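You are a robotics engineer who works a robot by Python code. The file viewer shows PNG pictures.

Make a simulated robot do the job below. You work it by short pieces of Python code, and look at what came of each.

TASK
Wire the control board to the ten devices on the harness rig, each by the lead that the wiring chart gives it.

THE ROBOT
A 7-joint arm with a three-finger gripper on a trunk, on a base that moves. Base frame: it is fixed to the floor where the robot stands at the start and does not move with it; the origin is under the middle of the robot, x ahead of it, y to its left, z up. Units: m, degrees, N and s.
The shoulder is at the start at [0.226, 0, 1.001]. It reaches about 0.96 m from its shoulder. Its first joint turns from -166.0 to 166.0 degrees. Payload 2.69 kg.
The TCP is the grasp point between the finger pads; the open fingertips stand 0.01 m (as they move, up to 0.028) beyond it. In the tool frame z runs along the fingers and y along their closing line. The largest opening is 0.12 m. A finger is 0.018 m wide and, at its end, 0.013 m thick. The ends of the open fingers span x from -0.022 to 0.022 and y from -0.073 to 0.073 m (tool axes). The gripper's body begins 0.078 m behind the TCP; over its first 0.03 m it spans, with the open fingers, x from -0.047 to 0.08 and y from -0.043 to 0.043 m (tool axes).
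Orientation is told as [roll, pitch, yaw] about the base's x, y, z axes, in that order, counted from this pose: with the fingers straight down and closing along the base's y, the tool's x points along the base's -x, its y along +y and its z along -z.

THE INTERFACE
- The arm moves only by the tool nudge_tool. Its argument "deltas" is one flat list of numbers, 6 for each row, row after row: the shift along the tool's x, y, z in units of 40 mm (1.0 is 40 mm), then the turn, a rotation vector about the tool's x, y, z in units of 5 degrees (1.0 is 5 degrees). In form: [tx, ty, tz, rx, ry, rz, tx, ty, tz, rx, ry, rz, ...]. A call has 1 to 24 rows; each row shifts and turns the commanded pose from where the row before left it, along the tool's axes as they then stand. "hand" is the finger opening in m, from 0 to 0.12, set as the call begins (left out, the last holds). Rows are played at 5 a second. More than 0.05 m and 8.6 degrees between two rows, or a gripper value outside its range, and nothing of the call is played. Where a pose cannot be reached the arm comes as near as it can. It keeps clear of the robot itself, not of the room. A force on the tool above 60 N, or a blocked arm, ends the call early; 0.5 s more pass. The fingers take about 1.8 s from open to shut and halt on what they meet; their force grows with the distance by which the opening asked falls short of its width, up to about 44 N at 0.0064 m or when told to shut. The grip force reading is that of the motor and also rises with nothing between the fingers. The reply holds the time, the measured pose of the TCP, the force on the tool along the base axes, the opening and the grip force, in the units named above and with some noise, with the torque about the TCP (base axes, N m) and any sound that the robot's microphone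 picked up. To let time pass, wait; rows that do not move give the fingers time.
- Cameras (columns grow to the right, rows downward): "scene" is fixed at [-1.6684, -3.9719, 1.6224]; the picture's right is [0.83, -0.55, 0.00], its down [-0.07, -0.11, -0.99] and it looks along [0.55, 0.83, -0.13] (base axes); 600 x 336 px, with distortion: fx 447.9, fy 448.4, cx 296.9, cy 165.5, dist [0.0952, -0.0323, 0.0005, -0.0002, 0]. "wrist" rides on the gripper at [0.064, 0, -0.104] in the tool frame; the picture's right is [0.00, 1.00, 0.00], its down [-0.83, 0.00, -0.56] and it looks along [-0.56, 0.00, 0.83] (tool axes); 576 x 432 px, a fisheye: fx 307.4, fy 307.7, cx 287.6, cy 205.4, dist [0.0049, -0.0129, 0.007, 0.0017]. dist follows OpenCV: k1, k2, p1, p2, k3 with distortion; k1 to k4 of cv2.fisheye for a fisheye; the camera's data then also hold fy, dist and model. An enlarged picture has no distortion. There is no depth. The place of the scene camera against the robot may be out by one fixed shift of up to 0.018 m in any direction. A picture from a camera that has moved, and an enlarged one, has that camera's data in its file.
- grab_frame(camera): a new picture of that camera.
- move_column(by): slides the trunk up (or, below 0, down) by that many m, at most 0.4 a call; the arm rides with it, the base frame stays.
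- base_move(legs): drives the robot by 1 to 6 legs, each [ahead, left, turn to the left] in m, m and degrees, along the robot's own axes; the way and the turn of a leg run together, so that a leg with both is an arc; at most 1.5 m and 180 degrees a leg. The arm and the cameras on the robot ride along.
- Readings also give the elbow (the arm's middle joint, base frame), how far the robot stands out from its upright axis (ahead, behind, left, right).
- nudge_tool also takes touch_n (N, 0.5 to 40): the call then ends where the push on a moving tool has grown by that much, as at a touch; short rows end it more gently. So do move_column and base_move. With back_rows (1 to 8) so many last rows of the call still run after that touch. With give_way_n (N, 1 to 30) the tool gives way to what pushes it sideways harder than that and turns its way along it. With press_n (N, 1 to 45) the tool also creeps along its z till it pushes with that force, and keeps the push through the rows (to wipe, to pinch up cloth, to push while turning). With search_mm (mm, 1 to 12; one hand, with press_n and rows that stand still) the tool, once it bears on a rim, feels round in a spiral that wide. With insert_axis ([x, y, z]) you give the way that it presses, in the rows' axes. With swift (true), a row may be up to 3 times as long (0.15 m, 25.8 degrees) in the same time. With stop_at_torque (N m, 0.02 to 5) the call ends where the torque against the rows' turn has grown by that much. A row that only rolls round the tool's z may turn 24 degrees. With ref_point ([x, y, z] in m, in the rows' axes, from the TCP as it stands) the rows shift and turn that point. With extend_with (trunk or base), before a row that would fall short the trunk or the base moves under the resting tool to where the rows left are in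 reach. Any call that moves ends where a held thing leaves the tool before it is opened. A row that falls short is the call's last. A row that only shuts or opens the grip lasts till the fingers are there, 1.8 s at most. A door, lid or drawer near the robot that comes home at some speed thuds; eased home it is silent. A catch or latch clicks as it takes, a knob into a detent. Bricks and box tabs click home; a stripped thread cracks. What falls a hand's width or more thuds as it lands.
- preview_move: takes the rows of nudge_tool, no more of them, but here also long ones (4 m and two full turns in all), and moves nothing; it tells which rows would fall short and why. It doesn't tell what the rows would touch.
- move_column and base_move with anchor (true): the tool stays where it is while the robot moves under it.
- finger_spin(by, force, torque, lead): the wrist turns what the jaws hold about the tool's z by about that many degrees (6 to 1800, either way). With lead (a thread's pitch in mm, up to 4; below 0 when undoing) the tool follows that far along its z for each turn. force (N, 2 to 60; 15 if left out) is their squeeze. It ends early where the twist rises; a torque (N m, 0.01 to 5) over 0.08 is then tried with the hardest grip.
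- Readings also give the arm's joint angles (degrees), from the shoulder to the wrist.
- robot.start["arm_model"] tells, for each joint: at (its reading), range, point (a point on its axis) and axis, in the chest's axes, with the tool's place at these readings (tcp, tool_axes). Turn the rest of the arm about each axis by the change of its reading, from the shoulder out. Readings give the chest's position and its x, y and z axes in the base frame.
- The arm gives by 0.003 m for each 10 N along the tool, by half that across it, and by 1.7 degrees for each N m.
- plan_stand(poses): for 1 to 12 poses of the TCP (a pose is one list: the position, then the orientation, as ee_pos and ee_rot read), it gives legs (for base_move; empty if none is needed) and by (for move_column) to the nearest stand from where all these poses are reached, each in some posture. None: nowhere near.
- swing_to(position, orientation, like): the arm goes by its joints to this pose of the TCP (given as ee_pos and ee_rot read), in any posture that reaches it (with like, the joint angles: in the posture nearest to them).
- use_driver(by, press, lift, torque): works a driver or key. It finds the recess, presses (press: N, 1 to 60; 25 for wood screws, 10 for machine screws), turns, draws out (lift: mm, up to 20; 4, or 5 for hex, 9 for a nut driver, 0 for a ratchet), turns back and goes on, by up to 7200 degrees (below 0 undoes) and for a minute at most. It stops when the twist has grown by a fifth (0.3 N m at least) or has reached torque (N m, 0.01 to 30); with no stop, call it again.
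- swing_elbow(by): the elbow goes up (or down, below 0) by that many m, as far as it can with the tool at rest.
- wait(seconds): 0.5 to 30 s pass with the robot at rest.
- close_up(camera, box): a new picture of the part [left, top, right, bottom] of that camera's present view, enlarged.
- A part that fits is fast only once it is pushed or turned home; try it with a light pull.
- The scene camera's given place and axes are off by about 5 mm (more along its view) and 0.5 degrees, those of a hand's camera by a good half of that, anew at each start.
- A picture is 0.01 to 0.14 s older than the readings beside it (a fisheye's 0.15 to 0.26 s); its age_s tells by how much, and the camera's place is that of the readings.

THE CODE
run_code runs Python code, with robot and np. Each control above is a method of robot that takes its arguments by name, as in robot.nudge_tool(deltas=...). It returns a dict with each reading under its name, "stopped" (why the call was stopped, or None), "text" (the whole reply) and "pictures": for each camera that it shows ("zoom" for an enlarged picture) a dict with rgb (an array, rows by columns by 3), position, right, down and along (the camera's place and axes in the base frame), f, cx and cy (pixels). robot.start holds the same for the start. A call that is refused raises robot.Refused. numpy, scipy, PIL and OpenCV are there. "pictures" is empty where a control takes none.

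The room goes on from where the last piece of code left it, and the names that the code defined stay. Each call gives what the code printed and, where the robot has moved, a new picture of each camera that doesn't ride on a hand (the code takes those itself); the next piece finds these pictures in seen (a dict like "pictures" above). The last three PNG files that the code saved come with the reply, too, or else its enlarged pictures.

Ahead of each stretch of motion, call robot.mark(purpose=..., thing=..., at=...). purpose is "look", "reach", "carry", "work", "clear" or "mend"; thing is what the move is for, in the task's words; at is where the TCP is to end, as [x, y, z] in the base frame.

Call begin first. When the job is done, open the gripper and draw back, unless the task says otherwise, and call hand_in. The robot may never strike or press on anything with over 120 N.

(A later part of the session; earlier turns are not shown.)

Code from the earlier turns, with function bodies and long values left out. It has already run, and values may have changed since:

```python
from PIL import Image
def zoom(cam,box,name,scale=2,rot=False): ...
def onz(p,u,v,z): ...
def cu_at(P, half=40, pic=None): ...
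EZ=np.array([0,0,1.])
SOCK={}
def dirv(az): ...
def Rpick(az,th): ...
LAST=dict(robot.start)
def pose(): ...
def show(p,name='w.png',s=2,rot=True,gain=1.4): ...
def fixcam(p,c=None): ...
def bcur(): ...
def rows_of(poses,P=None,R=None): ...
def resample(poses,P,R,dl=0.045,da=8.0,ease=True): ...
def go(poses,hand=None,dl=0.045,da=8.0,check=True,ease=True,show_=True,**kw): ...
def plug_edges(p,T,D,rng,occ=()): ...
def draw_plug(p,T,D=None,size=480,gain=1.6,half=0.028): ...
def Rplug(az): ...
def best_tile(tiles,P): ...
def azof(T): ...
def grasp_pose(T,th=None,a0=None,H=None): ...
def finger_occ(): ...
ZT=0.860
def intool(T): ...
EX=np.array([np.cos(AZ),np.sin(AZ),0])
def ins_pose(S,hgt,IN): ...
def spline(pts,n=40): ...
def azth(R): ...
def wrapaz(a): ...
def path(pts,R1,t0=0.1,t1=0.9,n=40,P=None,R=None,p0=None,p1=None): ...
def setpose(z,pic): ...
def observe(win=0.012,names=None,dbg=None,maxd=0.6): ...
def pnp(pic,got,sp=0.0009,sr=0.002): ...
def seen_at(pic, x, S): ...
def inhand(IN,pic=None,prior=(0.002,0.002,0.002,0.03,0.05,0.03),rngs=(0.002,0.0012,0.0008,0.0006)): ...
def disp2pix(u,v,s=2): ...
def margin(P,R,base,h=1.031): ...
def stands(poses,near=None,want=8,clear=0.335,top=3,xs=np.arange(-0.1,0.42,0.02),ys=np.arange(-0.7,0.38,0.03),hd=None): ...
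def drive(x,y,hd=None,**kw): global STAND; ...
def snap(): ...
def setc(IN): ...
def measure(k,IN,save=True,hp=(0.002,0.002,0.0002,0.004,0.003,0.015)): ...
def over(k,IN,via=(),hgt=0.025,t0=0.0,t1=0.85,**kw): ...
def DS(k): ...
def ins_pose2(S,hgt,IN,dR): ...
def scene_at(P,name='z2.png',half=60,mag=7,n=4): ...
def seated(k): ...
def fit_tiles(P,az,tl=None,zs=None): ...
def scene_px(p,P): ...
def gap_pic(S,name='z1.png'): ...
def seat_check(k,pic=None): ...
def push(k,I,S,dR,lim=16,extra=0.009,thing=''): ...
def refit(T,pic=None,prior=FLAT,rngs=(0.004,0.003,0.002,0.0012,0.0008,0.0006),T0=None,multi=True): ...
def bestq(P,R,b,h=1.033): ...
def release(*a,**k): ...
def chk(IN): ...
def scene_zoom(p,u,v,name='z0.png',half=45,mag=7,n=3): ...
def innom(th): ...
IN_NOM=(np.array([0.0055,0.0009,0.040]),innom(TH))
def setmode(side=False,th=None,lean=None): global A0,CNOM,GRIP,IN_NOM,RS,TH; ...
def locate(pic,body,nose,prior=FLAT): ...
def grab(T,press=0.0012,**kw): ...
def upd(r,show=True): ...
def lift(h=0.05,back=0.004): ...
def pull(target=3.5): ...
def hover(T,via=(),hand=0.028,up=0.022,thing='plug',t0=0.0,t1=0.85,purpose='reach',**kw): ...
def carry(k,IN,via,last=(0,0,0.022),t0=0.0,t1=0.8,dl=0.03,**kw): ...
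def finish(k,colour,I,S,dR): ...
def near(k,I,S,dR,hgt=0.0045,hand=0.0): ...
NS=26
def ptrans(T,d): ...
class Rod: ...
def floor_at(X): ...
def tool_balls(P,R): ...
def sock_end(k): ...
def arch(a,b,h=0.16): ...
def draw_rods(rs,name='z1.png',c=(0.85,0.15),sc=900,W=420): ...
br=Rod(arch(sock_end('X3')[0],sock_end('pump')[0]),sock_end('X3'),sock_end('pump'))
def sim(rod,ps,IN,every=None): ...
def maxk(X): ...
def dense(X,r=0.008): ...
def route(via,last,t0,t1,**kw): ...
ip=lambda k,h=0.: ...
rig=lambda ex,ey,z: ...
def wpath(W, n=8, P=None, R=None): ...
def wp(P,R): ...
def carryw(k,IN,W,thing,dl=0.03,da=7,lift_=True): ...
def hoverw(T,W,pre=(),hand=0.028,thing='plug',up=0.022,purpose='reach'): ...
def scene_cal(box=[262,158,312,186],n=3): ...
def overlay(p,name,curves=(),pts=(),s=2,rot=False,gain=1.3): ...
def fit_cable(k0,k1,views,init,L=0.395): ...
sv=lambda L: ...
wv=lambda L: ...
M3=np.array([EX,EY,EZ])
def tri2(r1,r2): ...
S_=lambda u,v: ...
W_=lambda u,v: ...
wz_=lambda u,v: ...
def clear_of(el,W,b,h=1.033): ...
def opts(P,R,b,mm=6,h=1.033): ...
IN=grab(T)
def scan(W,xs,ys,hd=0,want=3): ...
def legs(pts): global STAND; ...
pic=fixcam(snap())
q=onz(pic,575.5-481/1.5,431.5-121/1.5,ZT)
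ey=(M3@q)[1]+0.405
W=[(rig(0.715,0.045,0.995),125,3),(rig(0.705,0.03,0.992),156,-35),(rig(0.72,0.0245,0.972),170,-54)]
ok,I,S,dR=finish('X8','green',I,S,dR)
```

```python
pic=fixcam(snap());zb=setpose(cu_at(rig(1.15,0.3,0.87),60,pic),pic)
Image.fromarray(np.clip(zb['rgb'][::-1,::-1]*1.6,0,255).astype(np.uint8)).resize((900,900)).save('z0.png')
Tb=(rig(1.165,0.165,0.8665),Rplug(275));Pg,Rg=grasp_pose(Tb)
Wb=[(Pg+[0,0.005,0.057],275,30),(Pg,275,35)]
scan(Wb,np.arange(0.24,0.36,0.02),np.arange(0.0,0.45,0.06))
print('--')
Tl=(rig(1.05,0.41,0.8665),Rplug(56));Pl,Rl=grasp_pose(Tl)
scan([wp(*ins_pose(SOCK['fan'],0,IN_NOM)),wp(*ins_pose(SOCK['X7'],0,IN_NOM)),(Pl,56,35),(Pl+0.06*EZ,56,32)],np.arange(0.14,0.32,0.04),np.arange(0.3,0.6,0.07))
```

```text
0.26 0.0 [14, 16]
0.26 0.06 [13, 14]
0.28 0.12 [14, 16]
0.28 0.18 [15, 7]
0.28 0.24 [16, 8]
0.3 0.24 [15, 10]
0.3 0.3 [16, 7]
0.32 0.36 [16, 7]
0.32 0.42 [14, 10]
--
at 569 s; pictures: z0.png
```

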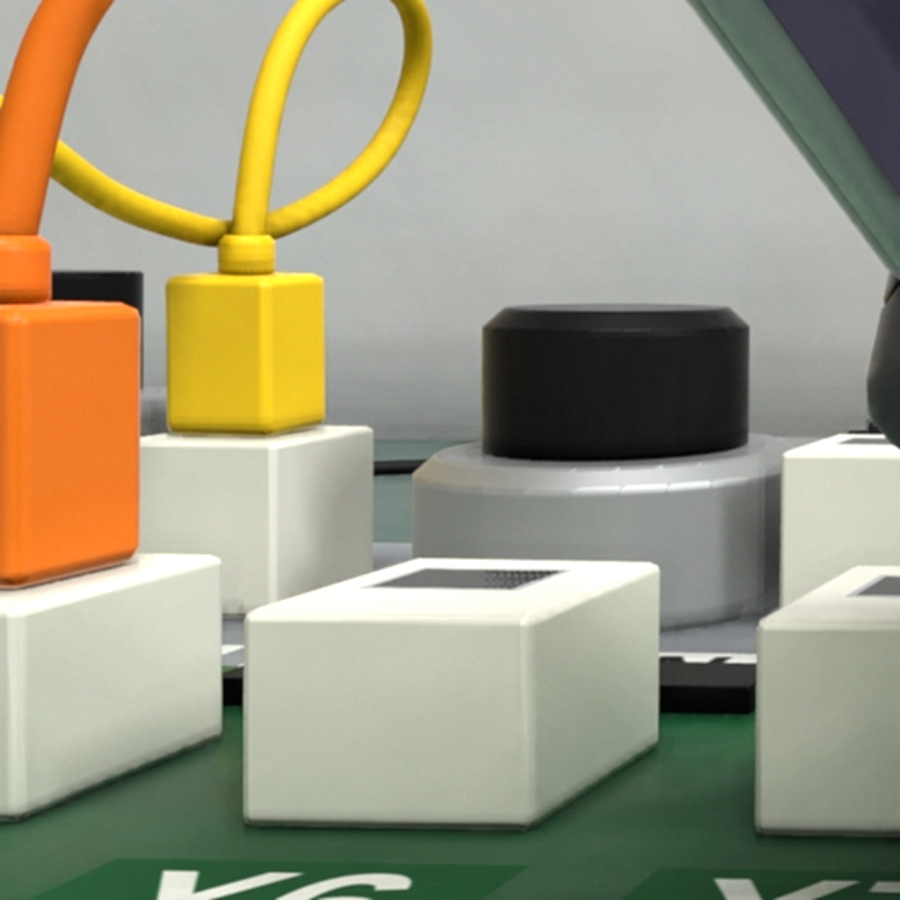

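```python
def best(p,a,h,b,want=3):
    o=opts(p,Rpick(a,h),b,want)
    if not o: return None
    t=max(o,key=lambda t:min(t[0],0.02)*500+t[1]);return (float(t[0]),t[1],t[2])
Wf=[wp(*ins_pose(SOCK['fan'],0,IN_NOM)),wp(*ins_pose(SOCK['X7'],0,IN_NOM)),(Pl,56,35),(Pl+0.06*EZ,56,32)]
for y in(0.25,0.32,0.39,0.46,0.53):
    for x in(0.14,0.18,0.22,0.26,0.30):
        print(x,y,[best(p,a,h,(x,y,0)) for p,a,h in Wf])
Image.new('RGB',(8,8)).save('z0.png')
```

```text
0.14 0.25 [(0.02, 24, -90), (0.096, 13, -70), (-0.05, 34, -100), (0.021, 12, -60)]
0.18 0.25 [(0.02, 19, -80), (0.096, 9, -70), (-0.04, 30, -90), (0.0, 25, -90)]
0.22 0.25 [(0.02, 13, -70), (0.096, 6, -70), (-0.033, 25, -90), (0.014, 19, -80)]
0.26 0.25 [(0.02, 9, -70), (0.096, 3, -60), (-0.027, 23, -80), (0.016, 18, -80)]
0.3 0.25 [(0.02, 5, -70), None, (-0.022, 21, -80), (0.018, 18, -80)]
0.14 0.32 [(0.02, 34, -100), (0.096, 24, -90), (-0.05, 35, -110), (0.014, 14, -60)]
0.18 0.32 [(0.02, 28, -90), (0.096, 20, -80), (-0.05, 36, -110), (0.015, 15, -70)]
0.22 0.32 [(0.02, 24, -90), (0.096, 17, -80), (-0.048, 33, -100), (0.009, 19, -80)]
0.26 0.32 [(0.02, 19, -80), (0.096, 15, -80), (-0.041, 30, -90), (-0.0, 25, -90)]
0.3 0.32 [(0.02, 16, -80), (0.096, 14, -90), (-0.037, 28, -90), (0.002, 25, -90)]
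0.14 0.39 [(0.02, 45, -110), (0.096, 36, -100), (-0.05, 31, -100), (-0.007, 19, -70)]
0.18 0.39 [(0.02, 40, -110), (0.096, 33, -100), (-0.05, 34, -100), (0.019, 13, -60)]
0.22 0.39 [(0.02, 35, -100), (0.096, 30, -90), (-0.05, 35, -100), (0.017, 14, -70)]
0.26 0.39 [(0.02, 31, -90), (0.096, 28, -110), (-0.05, 36, -100), (0.022, 13, -70)]
0.3 0.39 [(0.02, 28, -90), (0.096, 27, -130), (-0.05, 36, -100), (0.024, 12, -70)]
0.14 0.46 [(0.014, 51, -120), (0.096, 50, -120), None, None]
0.18 0.46 [(0.013, 52, -120), (0.096, 46, -120), (-0.05, 30, -90), (-0.003, 20, -70)]
0.22 0.46 [(0.012, 48, -120), (0.096, 44, -130), (-0.05, 33, -100), (0.019, 12, -60)]
0.26 0.46 [(0.014, 45, -110), (0.096, 40, -130), (-0.05, 35, -100), (0.016, 14, -70)]
0.3 0.46 [(0.013, 42, -110), (0.096, 35, -130), (-0.05, 36, -100), (0.021, 13, -70)]
0.14 0.53 [(0.008, 52, -130), (0.096, 50, -120), None, None]
0.18 0.53 [(0.01, 49, -120), (0.096, 50, -120), None, None]
0.22 0.53 [(0.009, 50, -120), (0.096, 48, -120), (-0.05, 28, -90), (0.003, 18, -70)]
0.26 0.53 [(0.008, 51, -120), (0.096, 43, -120), (-0.05, 30, -90), (0.007, 17, -70)]
0.3 0.53 [(0.007, 50, -120), (0.096, 41, -130), (-0.05, 30, -90), (0.014, 15, -70)]
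at 569 s; pictures: z0.png
```

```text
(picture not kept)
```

```python
b=bcur();P,R=pose();P1=P-0.045*R[:,2]
trav=np.r_[b[:2],0]+[0.60,-0.02,1.17]
W=[(rig(0.665,0.0,1.01),171,-54),(rig(0.66,-0.14,1.12),178,-48),(trav,190,-42)]
ps=[(P1,R)]+wpath(W,P=P1,R=R)
for P_,R_ in ps[::4]:
    o=opts(P_,R_,b,-5);print((M3@P_).round(2),np.round(azth(R_)),max(o,key=lambda t:t[1]) if o else None)
print(robot.preview_move(deltas=rows_of(ps[::2]))['text'])
b1=(0.28,0.14,0);t1=np.r_[b1[:2],0]+[0.60,-0.02,1.17]
W2=[(rig(0.98,0.23,1.13),215,-30),(rig(1.09,0.21,1.06),250,-8),(Pg+[0,0.005,0.07],272,22),(Pg+[0,0,0.022],275,35)]
for P_,R_ in wpath(W2,P=t1,R=Rpick(190,-42))[::3]:
    print((M3@P_).round(2),np.round(azth(R_)),best(P_,*azth(R_),b1,0))
```

```text
[0.72 0.02 0.95] [170. -55.] (np.float64(0.136), 12, -70, [4.0, 110.0, -96.0, 111.0, 58.0, -103.0, 114.0], [0.59, -0.41, 1.15])
[0.67 0.   1.01] [171. -54.] (np.float64(0.174), 6, -70, [6.0, 115.0, -87.0, 118.0, 66.0, -109.0, 117.0], [0.58, -0.42, 1.18])
[ 0.66 -0.04  1.06] [173. -52.] (np.float64(0.218), 6, -70, [16.0, 118.0, -75.0, 124.0, 74.0, -109.0, 111.0], [0.56, -0.48, 1.21])
[ 0.66 -0.12  1.11] [177. -49.] (np.float64(0.253), 3, -70, [35.0, 121.0, -59.0, 129.0, 84.0, -104.0, 101.0], [0.51, -0.57, 1.23])
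[ 0.67 -0.19  1.14] [-179.  -46.] (np.float64(0.247), 10, -80, [48.0, 114.0, -47.0, 131.0, 90.0, -104.0, 87.0], [0.48, -0.64, 1.2])
[ 0.67 -0.26  1.16] [-175.  -44.] (np.float64(0.253), 14, -90, [64.0, 110.0, -39.0, 130.0, 97.0, -98.0, 70.0], [0.42, -0.71, 1.18])
[ 0.69 -0.34  1.17] [-170.  -42.] (np.float64(0.268), 18, -100, [80.0, 106.0, -37.0, 127.0, 105.0, -91.0, 49.0], [0.33, -0.76, 1.16])
every row is in reach
[0.86 0.26 1.17] [-168.  -41.] (0.11, 18, -100)
[0.91 0.25 1.16] [-161.  -38.] (0.089, 20, -110)
[0.95 0.24 1.14] [-153.  -34.] (0.074, 21, -110)
[0.98 0.23 1.13] [-144.  -29.] (0.086, 18, -100)
[1.02 0.22 1.11] [-134.  -24.] (0.069, 18, -100)
[1.05 0.22 1.09] [-122.  -17.] (0.064, 13, -90)
[1.08 0.21 1.07] [-112.  -10.] (0.047, 11, -90)
[1.11 0.21 1.04] [-103.   -1.] (0.044, 11, -80)
[1.14 0.2  1.01] [-95.   9.] (0.039, 11, -70)
[1.16 0.2  0.97] [-89.  20.] (0.029, 14, -70)
[1.16 0.19 0.93] [-86.  31.] (0.013, 16, -70)
at 569 s; pictures: scene
```

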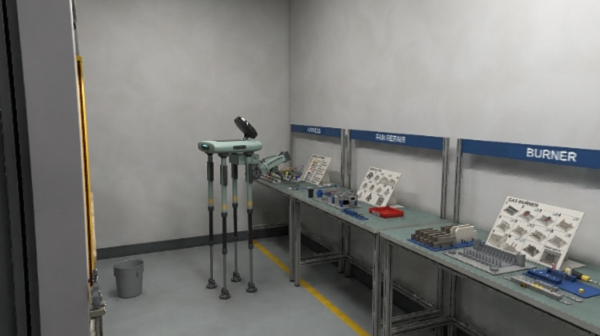

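```python
P1,R1=release(hand=0.0215)
r=go([(P1,R1)],dl=0.03,check=False,show_=False)
a=seat_check('X8');Image.fromarray(a).save('z1.png')
robot.mark(purpose='reach',thing='black lead, first plug',at=Pg.tolist())
r=go(wpath(W),hand=0.028)
r=drive(0.275,0.14,0.)
print(bcur())
pic=fixcam(snap());show(pic)
```

```text
X8 plug-block mm [-0.19  0.23 -0.49] tilt [ 1.   0.8 -0.1] 0.97 0.93
t=573.0 pos [0.6234, -0.4542, 1.1706] rot [0.1, -42.2, 9.9] F [0.2, -0.4, -0.4] M [-0.01, 0.02, 0.0] gap 0.0279 gf 0.1 | q [74, 101, -34, 127, 101, -99, 50] el [0.37, -0.76, 1.13] h 1.0316 | stop: None
    ["joints allow a turn about the tool's z of: [120.0, -220.0]"]
t=577.9 pos [0.8798, 0.0904, 1.1703] rot [0.2, -42.2, 9.2] F [-0.3, -0.6, 0.6] M [-0.01, 0.0, 0.0] gap 0.0279 gf 0.0 | q [74, 101, -34, 127, 101, -99, 51] el [0.62, -0.21, 1.13] h 1.0324 | stop: None
[0.2785 0.1204 0.2979]
at 578 s; pictures: scene, z1.png, w.png
```

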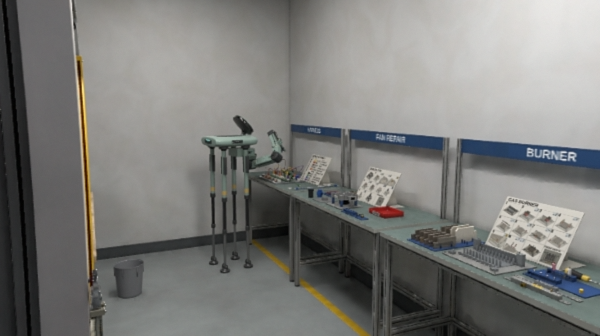

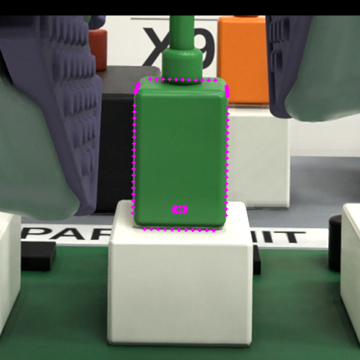

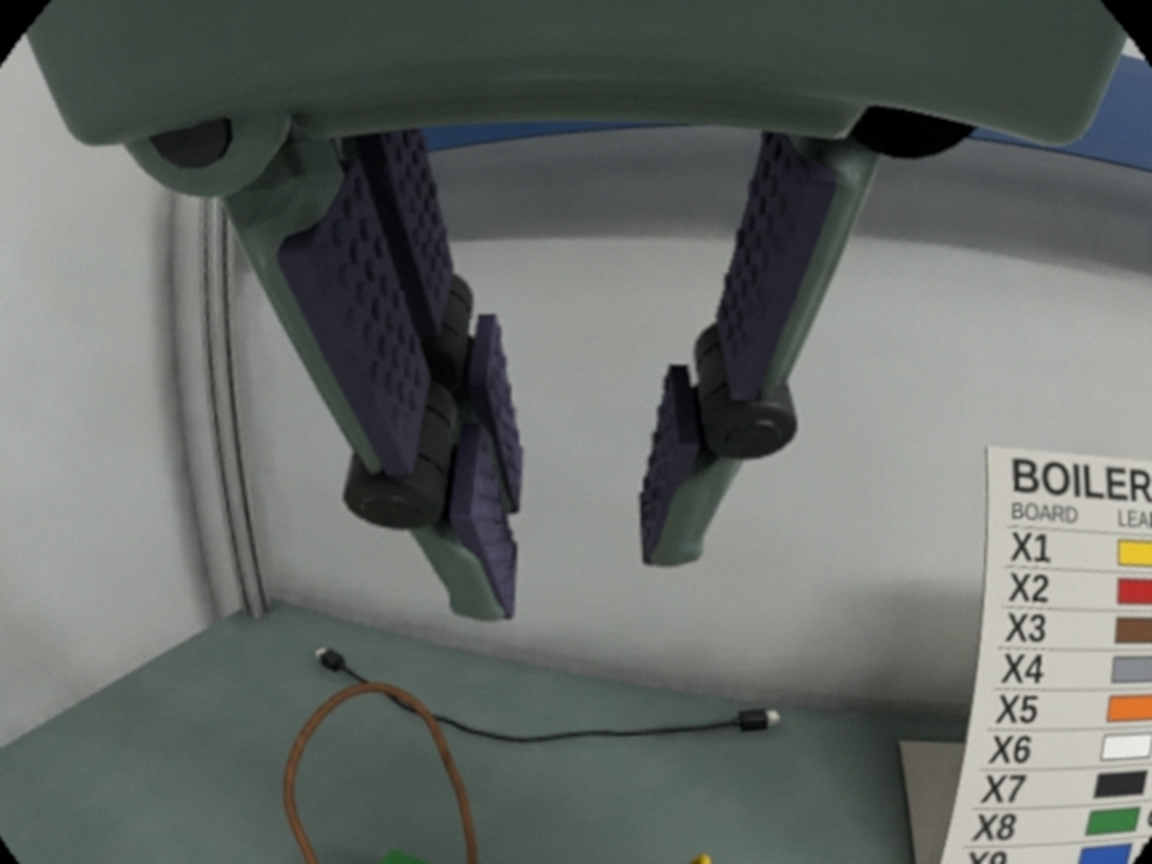

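```python
T,z,info=locate(pic,(752,719),(773,717));print(M3@T[0])
TL,z2,info=locate(pic,(332,659),(320,652));print(M3@TL[0])
Image.fromarray(np.hstack([draw_plug(z,T,size=400),draw_plug(z2,TL,size=400)])).save('z0.png')
Pg,Rg=grasp_pose(T);print(M3@Pg)
for zt,hw in[(0.02,0.027),(-0.03,0.04),(-0.078,0.043),(-0.15,0.05),(-0.235,0.06)]:
    print(zt,[round(float((Pg+Rg@np.array([x,s*hw,zt]))@EX),3) for x in((-0.022,0.022) if zt>-0.05 else(-0.047,0.08 if zt>-0.1 else 0.047)) for s in(-1,1)])
for u,v in[(700,700),(500,658),(880,712)]: print('table back edge',M3@onz(pic,*disp2pix(u,v),ZT))
print('brown top',M3@onz(pic,*disp2pix(375,688),1.075))
```

```text
plug [ 1.1951 -0.0178  0.8673] az -77.9 tilt [0.3 0.2] {'n': 109, 'med': 0.077, 'inl': 0.91}
[1.182  0.1772 0.8673]
plug [1.2156 0.4079 0.8672] az 66.1 tilt [-0.1 -0. ] {'n': 106, 'med': 0.081, 'inl': 0.85}
[1.1329 0.6005 0.8672]
[1.1718 0.2031 0.897 ]
0.02 [1.194, 1.144, 1.208, 1.157]
-0.03 [1.196, 1.122, 1.209, 1.135]
-0.078 [1.181, 1.101, 1.219, 1.139]
-0.15 [1.173, 1.08, 1.201, 1.108]
-0.235 [1.164, 1.052, 1.192, 1.081]
table back edge [1.2047 0.2371 0.86  ]
table back edge [1.2139 0.439  0.86  ]
table back edge [1.2153 0.0695 0.86  ]
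brown top [0.8822 0.3176 1.075 ]
at 578 s; pictures: z0.png
```

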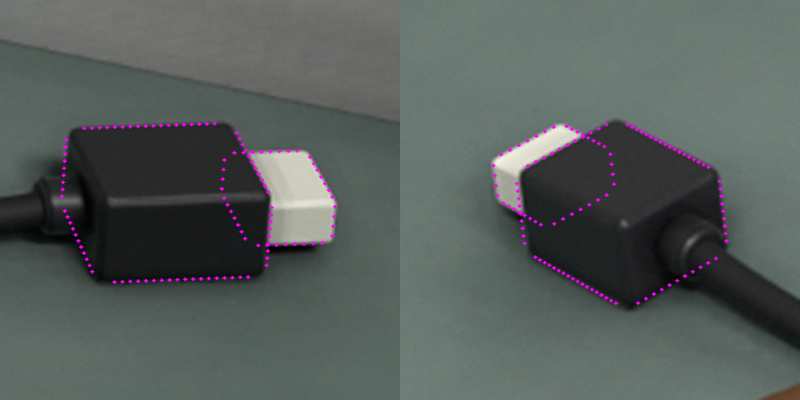

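```python
CORN=np.array([[x,s*hw,zt] for zt,hw,xs in[(0.028,0.027,(-0.022,0.022)),(-0.03,0.04,(-0.022,0.022)),(-0.078,0.043,(-0.047,0.047)),(-0.1,0.02,(0.08,)),(-0.15,0.05,(-0.047,0.047)),(-0.235,0.06,(-0.05,0.05))] for x in xs for s in(-1,1)])
W2=[(rig(0.98,0.225,1.13),217,-30),(rig(1.085,0.215,1.055),254,-6)]
a=azof(T)%360
ps=wpath(W2+[(Pg+[0,0,0.057]-0.01*dirv(a),a,32),(Pg+[0,0,0.022],a,35)]);b=bcur()
for P_,R_ in ps[1::3]: print((M3@P_).round(2),np.round(azth(R_)),round(((P_+CORN@R_.T)@EX).max(),3),best(P_,*azth(R_),b,0))
T=hoverw(T,W2,thing='black lead, first plug')
P,R=pose();print('clear',clear_of(np.array(LAST['elbow']),P-0.2354*R[:,2],bcur()),M3@np.array(LAST['elbow']))
p=zoom('scene',[255,140,335,185],'z1.png',1.8)
```

```text
[0.88 0.23 1.16] [-165.  -40.] 0.926 (0.115, 19, -100)
[0.92 0.23 1.15] [-157.  -37.] 0.968 (0.08, 21, -110)
[0.96 0.23 1.14] [-147.  -32.] 1.007 (0.06, 20, -110)
[1.   0.22 1.12] [-137.  -27.] 1.04 (0.078, 18, -100)
[1.03 0.22 1.1 ] [-126.  -20.] 1.078 (0.058, 16, -100)
[1.06 0.22 1.07] [-114.  -13.] 1.12 (0.056, 13, -90)
[1.09 0.21 1.05] [-104.   -4.] 1.154 (0.051, 10, -80)
[1.12 0.22 1.02] [-93.   8.] 1.183 (0.037, 9, -80)
[1.15 0.22 0.99] [-83.  21.] 1.197 (0.035, 11, -70)
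[1.17 0.21 0.96] [-78.  31.] 1.207 (0.025, 15, -70)
[1.17 0.2  0.92] [-78.  35.] 1.209 (0.003, 18, -70)
t=581.8 pos [1.1861, 0.0104, 0.9159] rot [0.1, 35.1, 102.2] F [-0.8, 0.2, 0.1] M [0.03, -0.06, -0.01] gap 0.0279 gf 0.0 | q [28, 103, -98, 60, 72, -100, -74] el [0.83, -0.01, 1.1] h 1.0327 | stop: None
    ["joints allow a turn about the tool's z of: [250.0, -100.0]"]
plug [ 1.1933 -0.0181  0.8663] az -77.9 tilt [ 0.1 -0.1] {'n': 112, 'med': 0.045, 'inl': 0.95}
clear 9.638832685061188e-05 [0.8218 0.1199 1.1047]
at 582 s; pictures: scene, z0.png, z1.png
```

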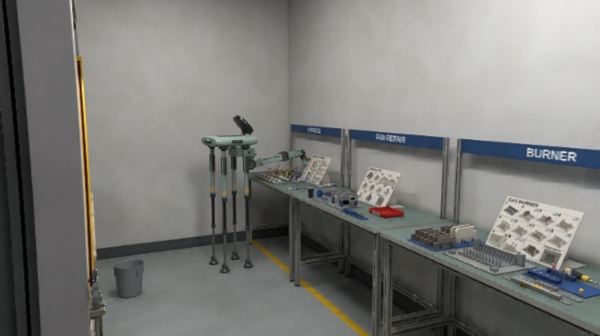

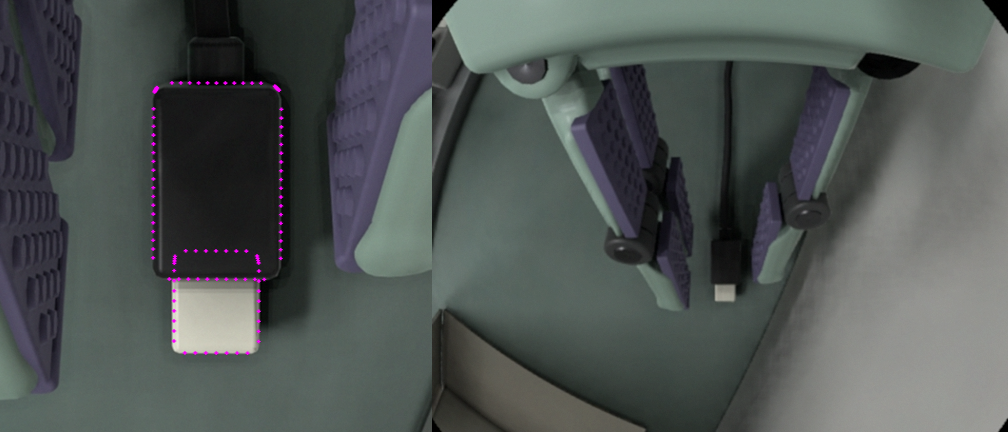

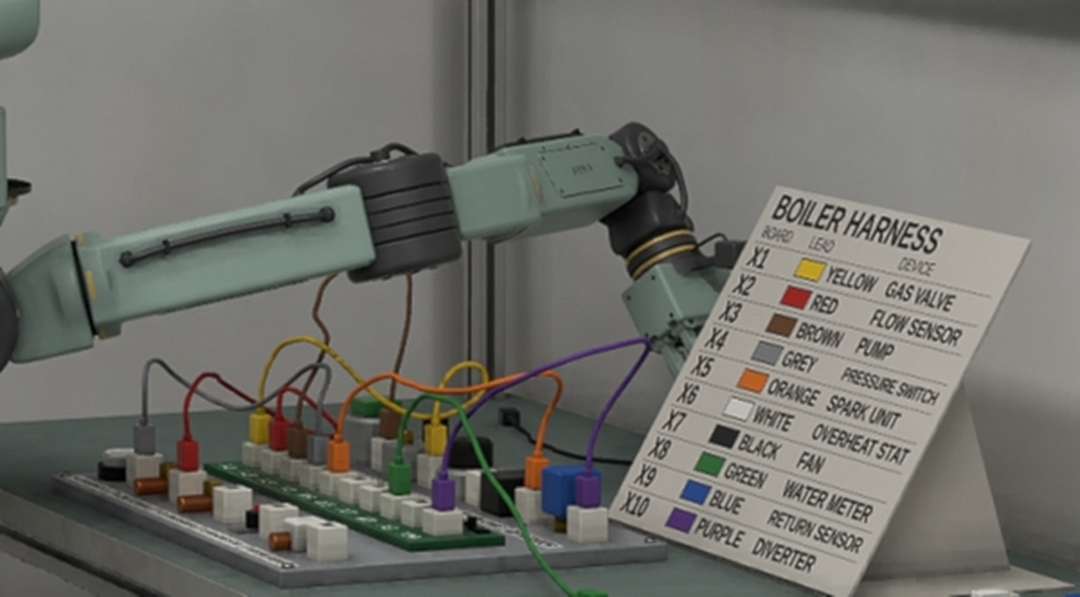

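```python
IN=grab(T)
Pf,Rf=ins_pose(SOCK['fan'],0.025,IN)
for bb in[(0.12,0.12),(0.10,0.12),(0.08,0.12),(0.06,0.12),(0.10,0.16),(0.08,0.16),(0.12,0.2)]:
    print(bb,[best(p,a,h,(*bb,0),0) for p,a,h in[wp(Pf+0.14*EZ,Rf),wp(Pf+0.06*EZ,Rf),wp(Pf,Rf),wp(Pf-0.035*EZ,Rf)]])
```

```text
touch dz 0.5 stopped in row 12: t
t=586.4 pos [1.1918, 0.0082, 0.895] rot [0.0, 35.0, 102.2] F [0.0, -0.8, 2.5] M [-0.05, -0.02, -0.03] gap 0.0165 gf 21.0 | q [28, 100, -99, 59, 70, -99, -74] el [0.83, -0.01, 1.09] h 1.0327 | stop: None
    ['mean force: [-0.36, 0.01, 1.5]', "joints allow a turn about the tool's z of: [260.0, -100.0]"]
plug [ 1.1969 -0.018   0.8666] az -76.6 tilt [0.5 0.2] {'n': 79, 'med': 0.037, 'inl': 0.96}
in hand a,b,c [ 26.65  -0.59 -28.43] nom [ 27.9  -0.9 -29.1] rot [ 0.2 -0.5  1.2]
(0.12, 0.12) [(0.164, 25, -100), (0.094, 19, -90), (0.039, 16, -80), (0.011, 15, -80)]
(0.1, 0.12) [(0.164, 28, -100), (0.094, 22, -90), (0.039, 19, -80), (0.011, 19, -80)]
(0.08, 0.12) [(0.155, 30, -110), (0.094, 25, -90), (0.039, 23, -90), (0.011, 22, -80)]
(0.06, 0.12) [(0.155, 31, -110), (0.094, 29, -100), (0.039, 26, -90), (0.011, 26, -90)]
(0.1, 0.16) [(0.154, 31, -110), (0.094, 25, -90), (0.039, 22, -90), (0.011, 21, -80)]
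(0.08, 0.16) [(0.154, 34, -110), (0.094, 28, -100), (0.039, 26, -90), (0.011, 25, -90)]
(0.12, 0.2) [(0.152, 31, -110), (0.094, 25, -90), (0.039, 22, -90), (0.011, 22, -80)]
at 586 s; pictures: scene, z2.png
```

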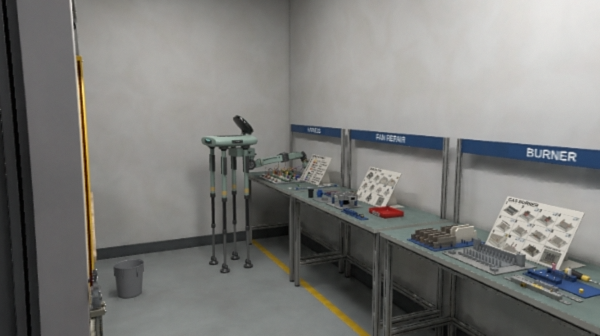

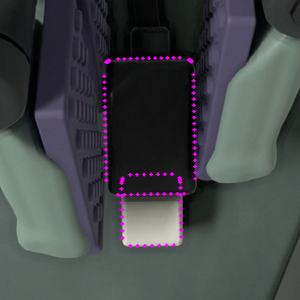

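```python
L=lift(0.045);b=bcur()
W=[(rig(1.12,0.185,0.99),256,10),(rig(1.055,0.125,1.04),208,-30)]
ps=wpath(W,P=L[-1][0],R=L[-1][1])
for P_,R_ in ps[1::3]: print((M3@P_).round(2),np.round(azth(R_)),round(((P_+CORN@R_.T)@EX).max(),3),best(P_,*azth(R_),b,0))
robot.mark(purpose='carry',thing='black lead to the fan',at=Pf.tolist())
r=go(L,dl=0.015,show_=False)
r=go(ps,dl=0.03,da=7)
r=drive(0.105,0.14)
print(M3@pose()[0])
I,S,dR=carryw('fan',IN,[(rig(0.868,0.107,1.005),177,-50)],'black lead to the fan',lift_=False,dl=0.02)
p=zoom('scene',[255,145,335,190],'z1.png',1.8)
```

```text
[1.16 0.2  0.96] [-86.  27.] 1.199 (0.025, 14, -70)
[1.13 0.19 0.98] [-98.  15.] 1.19 (0.036, 12, -70)
[1.11 0.18 1.  ] [-112.    3.] 1.179 (0.04, 12, -80)
[1.09 0.16 1.02] [-126.   -9.] 1.145 (0.049, 16, -90)
[1.07 0.14 1.03] [-141.  -22.] 1.109 (0.034, 23, -100)
t=591.7 pos [1.0619, -0.0457, 1.0404] rot [-0.4, -30.1, 28.3] F [-0.5, -1.1, -0.3] M [0.02, 0.01, -0.01] gap 0.0165 gf 20.5 | q [71, 95, -64, 93, 98, -86, -3] el [0.65, -0.21, 1.08] h 1.0346 | stop: None
    ["joints allow a turn about the tool's z of: [180.0, -170.0]"]
t=593.6 pos [0.8887, -0.0282, 1.0401] rot [-0.1, -30.0, 28.1] F [-0.7, 0.3, -0.2] M [-0.04, -0.01, 0.03] gap 0.0165 gf 20.7 | q [71, 95, -64, 93, 99, -86, -3] el [0.48, -0.19, 1.08] h 1.0349 | stop: None
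[0.8814 0.117  1.0401]
t=596.1 pos [0.8707, -0.0357, 0.9606] rot [0.4, -54.8, -9.7] F [-0.7, 0.3, -0.1] M [0.0, 0.04, -0.02] gap 0.0165 gf 20.4 | q [85, 84, -76, 127, 50, -70, 54] el [0.4, -0.21, 1.0] h 1.0352 | stop: None
    ["joints allow a turn about the tool's z of: [270.0, -90.0]"]
in hand [ 5.46  0.53 39.34] rot [-0.  -0.1  1.1] {'n': 79, 'med': 0.053, 'inl': 0.77}
pnp ['fan'] [0.01] | block-pnp [ 1.09 -0.21 -0.71] 87 1.0 | tip-pnp [-0.26  1.98 22.63]
at 597 s; pictures: scene, z0.png, z1.png
```

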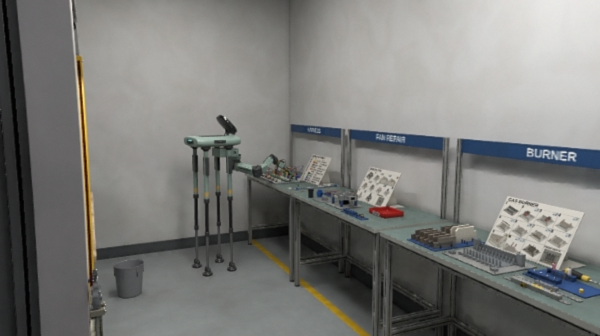

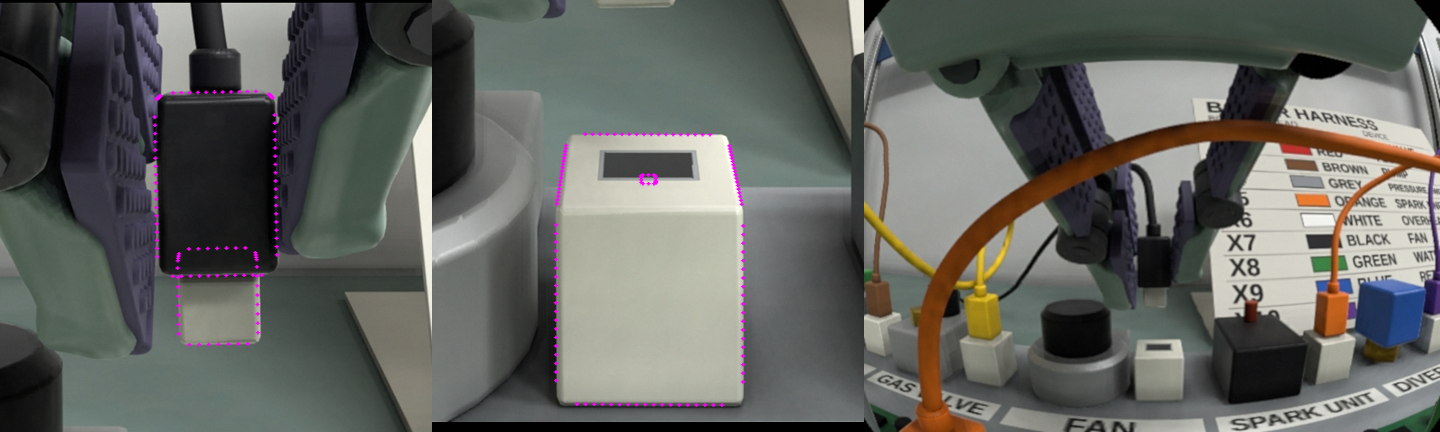

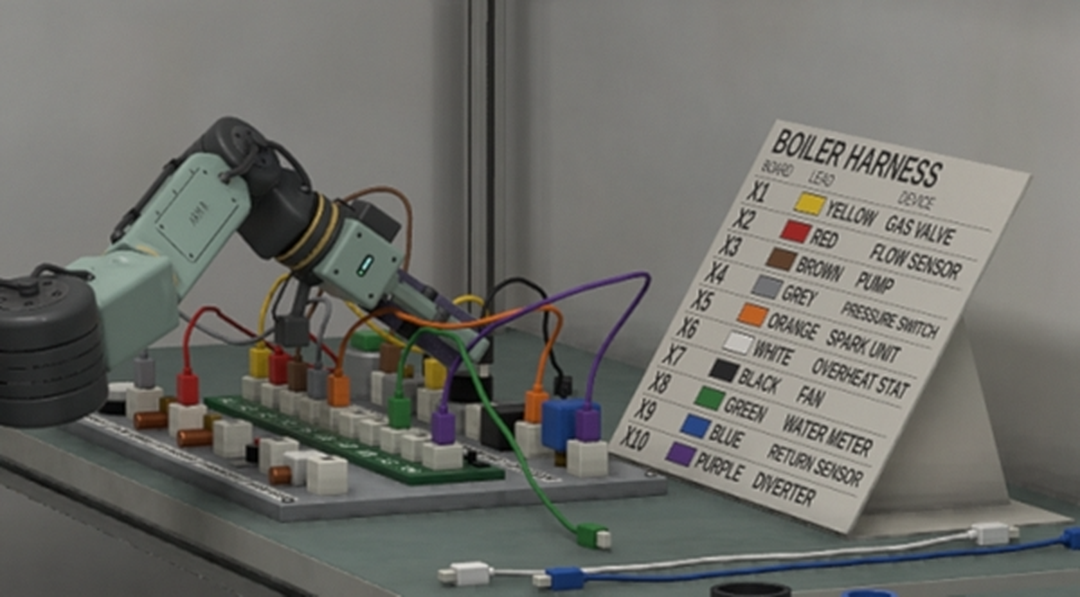

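```python
ok,I,S,dR=finish('fan','black',I,S,dR)
```

```text
in hand [ 5.41  0.55 39.35] rot [-0.  -0.1  1.5] {'n': 79, 'med': 0.155, 'inl': 0.75}
pnp ['fan'] [0.01] | block-pnp [ 0.43 -0.3  -0.54] 82 1.0 | tip-pnp [ 0.91 -3.11  5.56]
t=602.6 pos [0.8698, -0.037, 0.9263] rot [2.9, -56.3, -11.6] F [-1.6, 0.6, 2.5] M [-0.01, 0.07, 0.05] gap 0.0161 gf 43.6 | q [87, 79, -81, 128, 44, -66, 55] el [0.39, -0.21, 0.97] h 1.0336 | stop: stopped in row 19: the force on the tool changed by as much as was asked; the commanded pose now lies on the row's line, as far along as the tool got
    ['mean force: [0.49, -0.29, 16.31]', "joints allow a turn about the tool's z of: [280.0, -100.0]", 'heard: snap', "stopped in row 19: the force on the tool changed by as much as was asked; the commanded pose now lies on the row's line, as far along as the tool got"]
tip depth mm 10.1
snap True
pull 2.9 N after 2.5 mm []
at 604 s; pictures: scene, z0.png, z1.png
```

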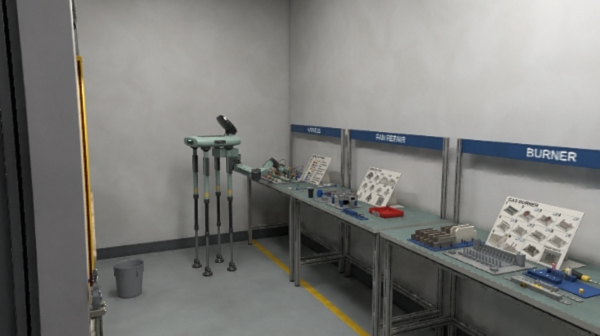

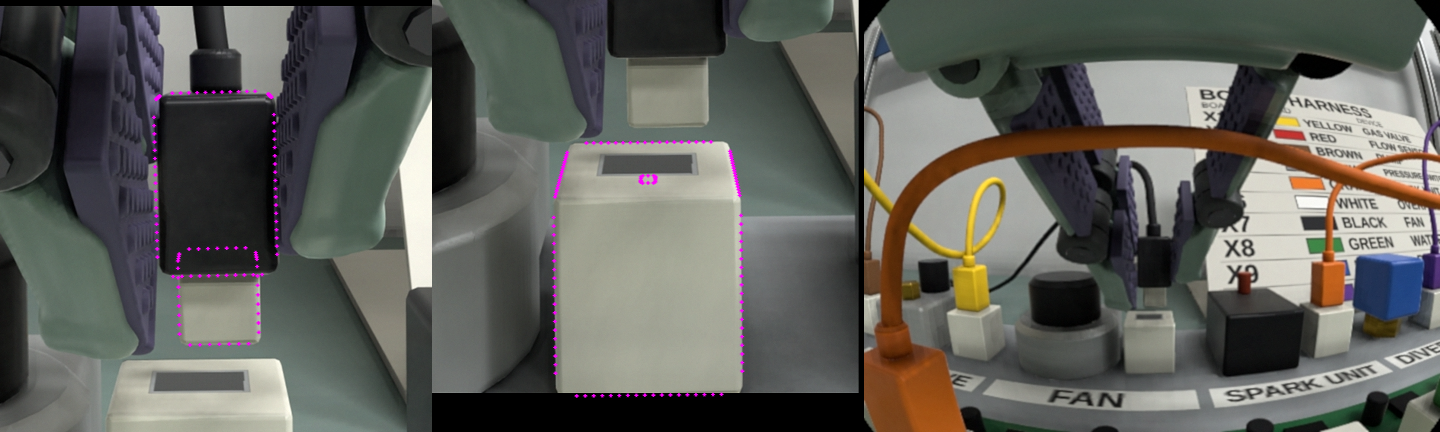

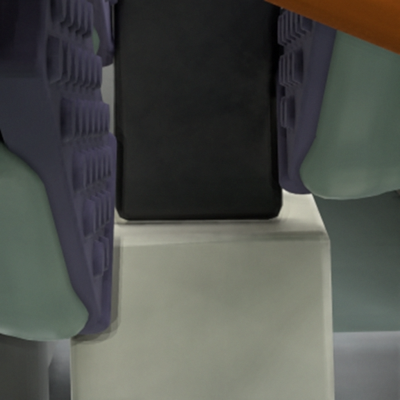

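```python
P1,R1=release(hand=0.0195)
r=go([(P1,R1)],dl=0.03,check=False,show_=False)
a=seat_check('fan');Image.fromarray(a).save('z1.png')
pic=fixcam(snap());show(pic)
b=bcur();b1=np.array([0.18,0.30,b[2]]);sh=np.r_[b1[:2]-b[:2],0]
look=rig(0.985,0.335,1.09)
W=[(rig(0.80,0.10,1.03),168,-48),(rig(0.85,0.115,1.11),130,-22),(look-sh,68,14)]
ps=wpath(W)
for P_,R_ in ps[1::3]: print((M3@P_).round(2),np.round(azth(R_)),best(P_,*azth(R_),b,0))
print(best(look,68,14,b1,0),robot.preview_move(deltas=rows_of(ps))['text'])
```

```text
fan plug-block mm [ 0.36 -0.04 -0.79] tilt [ 0.7 -1.1 -0.7] 0.94 0.94
[0.81 0.1  0.98] [170. -54.] (0.075, 12, -80)
[0.8  0.1  1.03] [168. -48.] (0.126, 16, -80)
[0.81 0.1  1.07] [160. -40.] (0.165, 20, -100)
[0.83 0.11 1.1 ] [143. -30.] (0.185, 13, -90)
[0.86 0.12 1.11] [126. -20.] (0.197, 5, -80)
[0.88 0.13 1.11] [110. -10.] (0.196, 5, -80)
[0.9  0.14 1.11] [93.  0.] (0.175, 5, -80)
[0.93 0.16 1.1 ] [74. 11.] (0.162, 7, -80)
(0.087, 10, -90) every row is in reach
at 606 s; pictures: scene, z1.png, w.png
```

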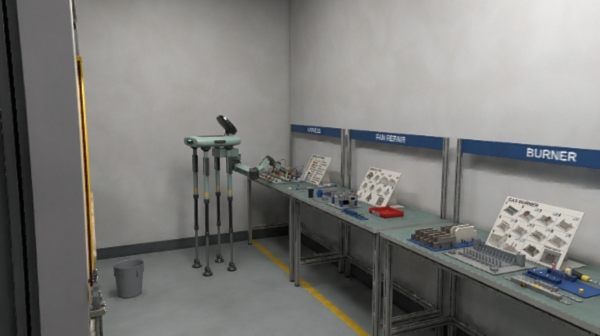

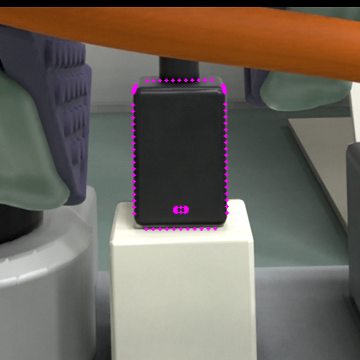

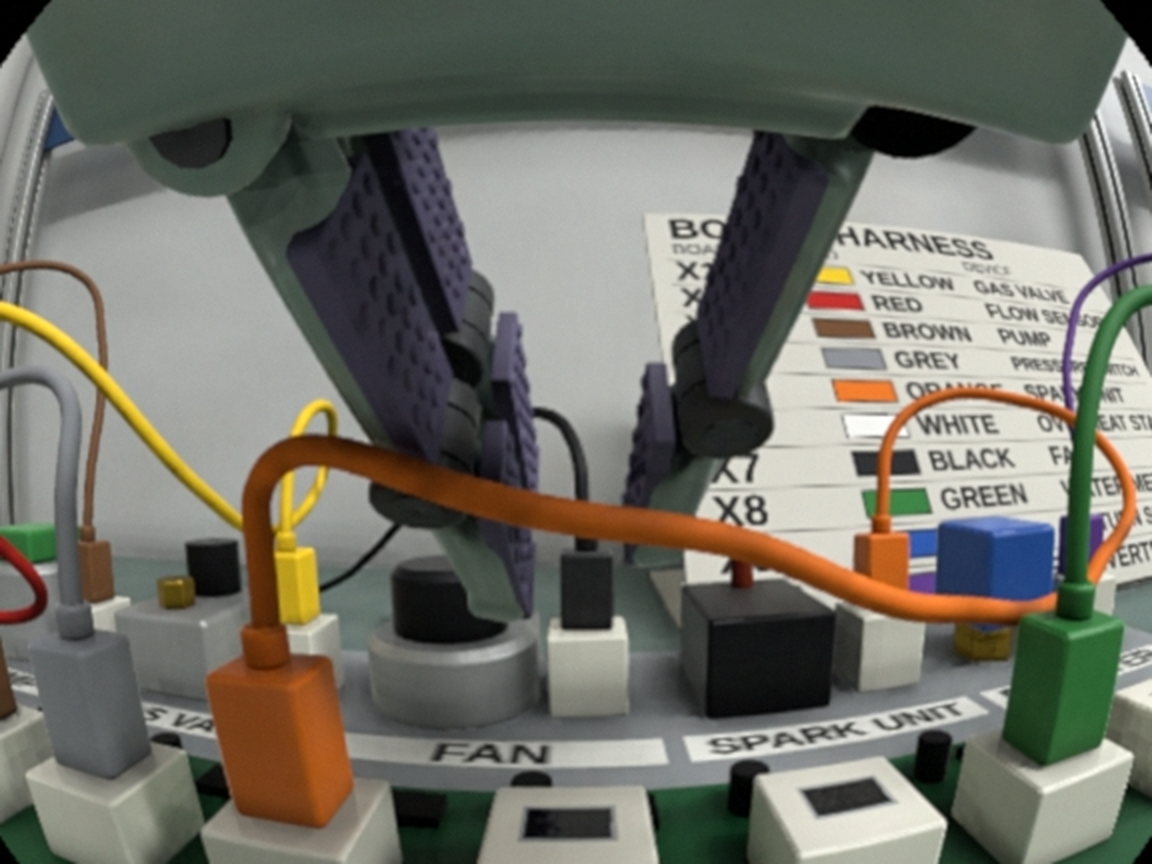

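```python
robot.mark(purpose='reach',thing='black lead, second plug',at=grasp_pose(Tl)[0].tolist())
r=go(ps,hand=None)
r=drive(0.18,0.30)
pic=fixcam(snap());show(pic)
p=zoom('scene',[255,145,335,190],'z1.png',1.8)
```

```text
t=609.9 pos [0.9532, 0.0087, 1.0904] rot [-0.3, 14.0, -112.4] F [-0.5, 0.2, 0.7] M [-0.02, 0.0, -0.02] gap 0.02 gf 0.1 | q [42, 109, -72, 46, 104, -108, 126] el [0.61, -0.06, 1.16] h 1.0357 | stop: None
    ["joints allow a turn about the tool's z of: [50.0, -290.0]"]
t=612.0 pos [1.0272, 0.1756, 1.0896] rot [-0.2, 14.1, -111.8] F [-0.4, 0.2, 0.4] M [0.01, 0.0, -0.02] gap 0.02 gf 0.0 | q [42, 108, -72, 46, 104, -108, 126] el [0.68, 0.1, 1.16] h 1.0369 | stop: None
at 612 s; pictures: scene, w.png, z1.png
```

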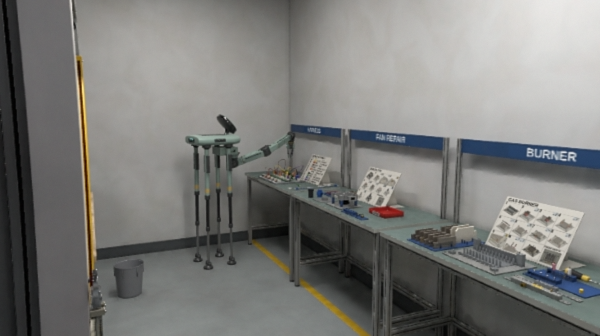

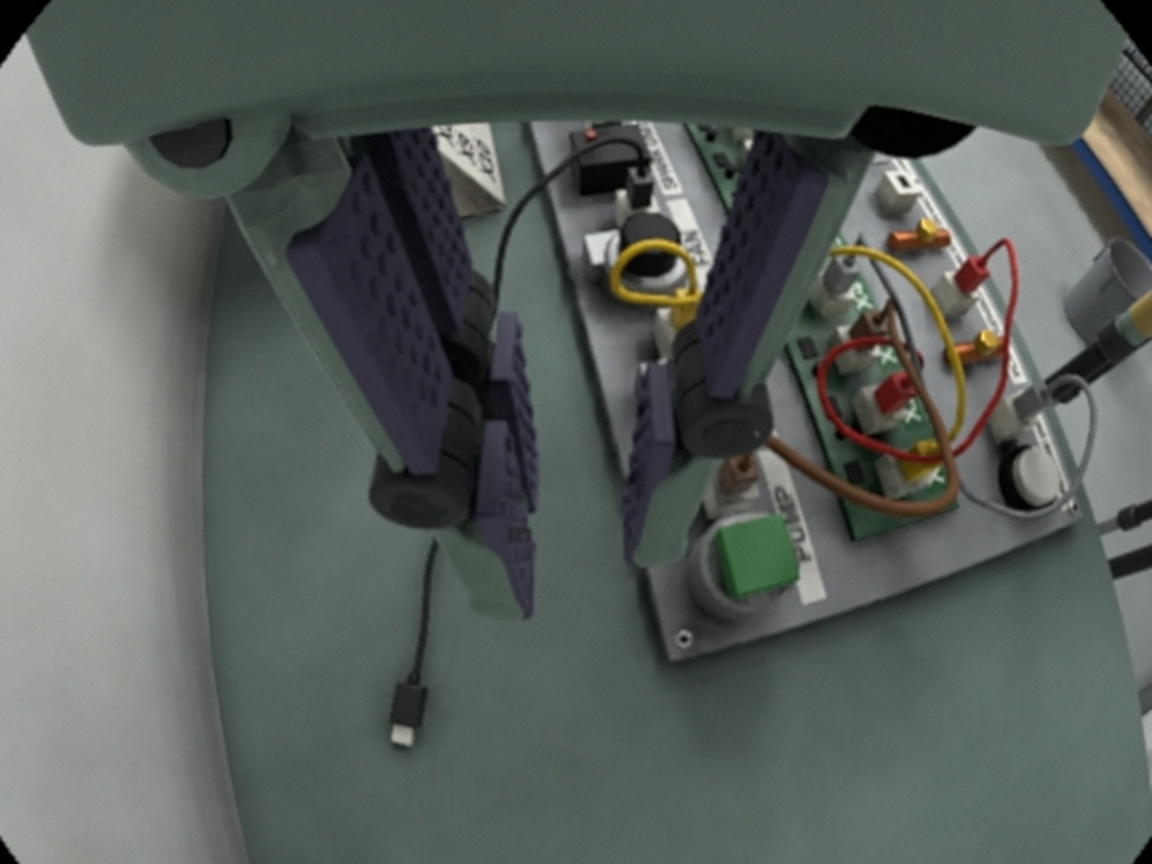

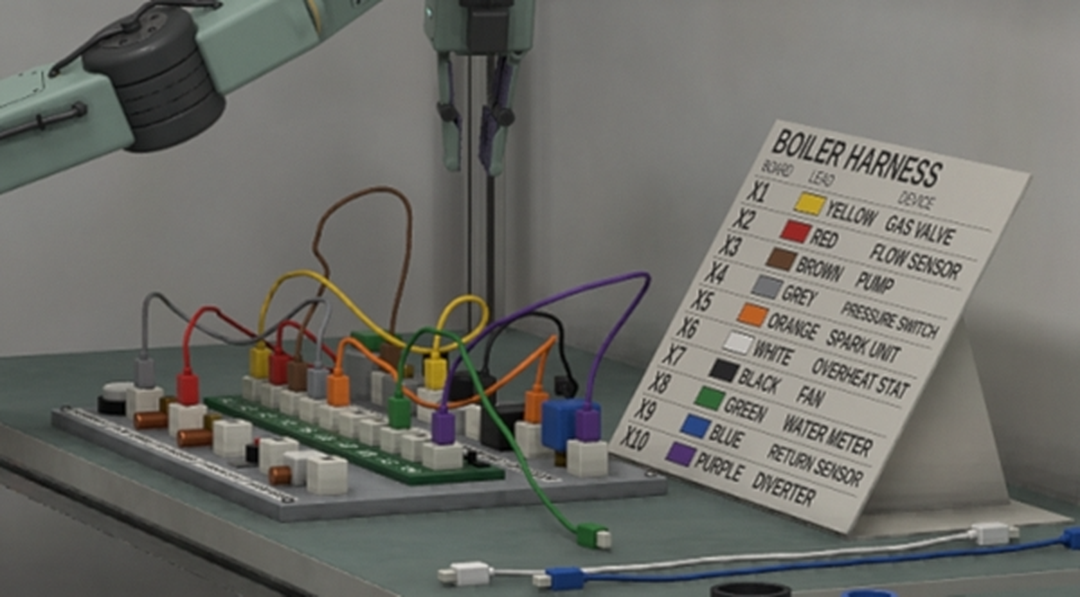

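```python
T,z,info=locate(pic,(408,704),(402,735));print(M3@T[0])
Image.fromarray(draw_plug(z,T,size=400)).save('z0.png')
Pg,Rg=grasp_pose(T);a=azof(T)%360;b=bcur();print(b)
for dz in(0.057,0.022,0):
    for o in opts(Pg+dz*EZ,Rg,b,3)[:4]: print(dz,o)
P7,R7=ins_pose(SOCK['X7'],0.025,IN_NOM)
Tt=T;A=sock_end('fan');B=(T[0]-0.024*T[1][:,0],T[1]);t=np.linspace(0,1,NS+1)[:,None]
bl=Rod(A[0]+(B[0]-A[0])*t+0.06*np.sin(np.pi*t**0.6)*EZ,A,B);bl.relax(600);print('twist',np.degrees(bl.th))
W7=[(rig(1.02,0.36,1.02),66,18),(rig(0.93,0.26,1.11),95,-8),(rig(0.81,0.165,1.11),135,-35),(rig(0.725,0.09,1.04),164,-52),(rig(0.715,0.067,0.975),170.6,-55)]
ps=[(Pg+0.045*EZ,Rg)];ps+=wpath(W7+[wp(P7,R7),wp(P7-0.035*EZ,R7)],P=ps[0][0],R=Rg)
for P_,R_ in ps[1::5]: print((M3@P_).round(2),np.round(azth(R_)),best(P_,*azth(R_),b,0))
rod,out=sim(bl,resample(ps,Pg,Rg,0.008,4,False),IN_NOM);print([(round(np.degrees(o[1])),round(maxk(o[0])*1e3)) for o in out[::6]])
n=len(out);ims=[draw_rods([(br.X,'brown'),(out[i][2],'green'),(out[i][0],'black')],None,W=330,sc=650,c=(0.88,0.03)) for i in(n//3,n//2,2*n//3,n-1)]
Image.fromarray(np.vstack([np.array(i) for i in ims])).save('z1.png')
```

```text
plug [1.1428 0.2096 0.8661] az 59.0 tilt [ 0.4 -0.4] {'n': 113, 'med': 0.071, 'inl': 0.93}
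[1.0934 0.393  0.8661]
[0.1785 0.2997 0.7506]
0.057 (np.float64(0.001), 11, -60, [38.0, 108.0, -116.0, 38.0, 153.0, -74.0, 113.0], [0.7, 0.12, 1.13])
0.057 (np.float64(-0.009), 19, -70, [39.0, 105.0, -106.0, 38.0, 143.0, -76.0, 116.0], [0.7, 0.11, 1.12])
0.057 (np.float64(-0.019), 22, -80, [39.0, 102.0, -96.0, 38.0, 133.0, -78.0, 118.0], [0.7, 0.11, 1.1])
0.057 (np.float64(-0.029), 25, -90, [40.0, 99.0, -87.0, 38.0, 123.0, -80.0, 120.0], [0.7, 0.11, 1.09])
0.022 (np.float64(-0.022), 11, -60, [39.0, 106.0, -116.0, 41.0, 153.0, -70.0, 112.0], [0.7, 0.11, 1.12])
0.022 (np.float64(-0.029), 21, -70, [40.0, 103.0, -107.0, 41.0, 142.0, -72.0, 115.0], [0.7, 0.1, 1.1])
0.022 (np.float64(-0.037), 25, -80, [41.0, 99.0, -97.0, 41.0, 132.0, -75.0, 118.0], [0.7, 0.1, 1.09])
0.022 (np.float64(-0.043), 28, -90, [41.0, 96.0, -88.0, 41.0, 122.0, -77.0, 120.0], [0.7, 0.1, 1.07])
0 (np.float64(-0.039), 12, -60, [39.0, 105.0, -117.0, 42.0, 152.0, -68.0, 112.0], [0.7, 0.11, 1.11])
0 (np.float64(-0.044), 22, -70, [41.0, 101.0, -107.0, 42.0, 142.0, -70.0, 115.0], [0.7, 0.1, 1.09])
0 (np.float64(-0.047), 33, -100, [41.0, 91.0, -79.0, 42.0, 112.0, -79.0, 122.0], [0.7, 0.1, 1.04])
0 (np.float64(-0.047), 30, -90, [42.0, 94.0, -88.0, 42.0, 122.0, -76.0, 120.0], [0.7, 0.09, 1.06])
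twist 36.990636359678646
[1.07 0.37 0.95] [59. 33.] (0.007, 13, -60)
[1.03 0.36 1.  ] [64. 22.] (0.021, 19, -90)
[1.   0.35 1.05] [71. 12.] (0.059, 12, -90)
[0.96 0.31 1.09] [82.  2.] (0.107, 7, -80)
[0.93 0.26 1.11] [95. -8.] (0.135, 5, -80)
[0.89 0.22 1.11] [109. -19.] (0.156, 5, -80)
[0.84 0.19 1.11] [125. -29.] (0.165, 8, -90)
[0.79 0.15 1.11] [140. -38.] (0.185, 16, -90)
[0.75 0.12 1.08] [155. -47.] (0.184, 17, -90)
[0.72 0.09 1.03] [166. -53.] (0.159, 14, -80)
[0.72 0.07 0.97] [171. -55.] (0.137, 15, -80)
[0.76 0.07 0.93] [171. -55.] (0.093, 17, -80)
[(37, 50), (30, 69), (28, 85), (39, 94), (46, 89), (47, 82), (46, 75), (49, 67), (60, 61), (79, 59), (104, 59), (132, 60), (157, 63), (178, 65), (193, 65), (194, 54)]
at 612 s; pictures: z0.png, z1.png
```

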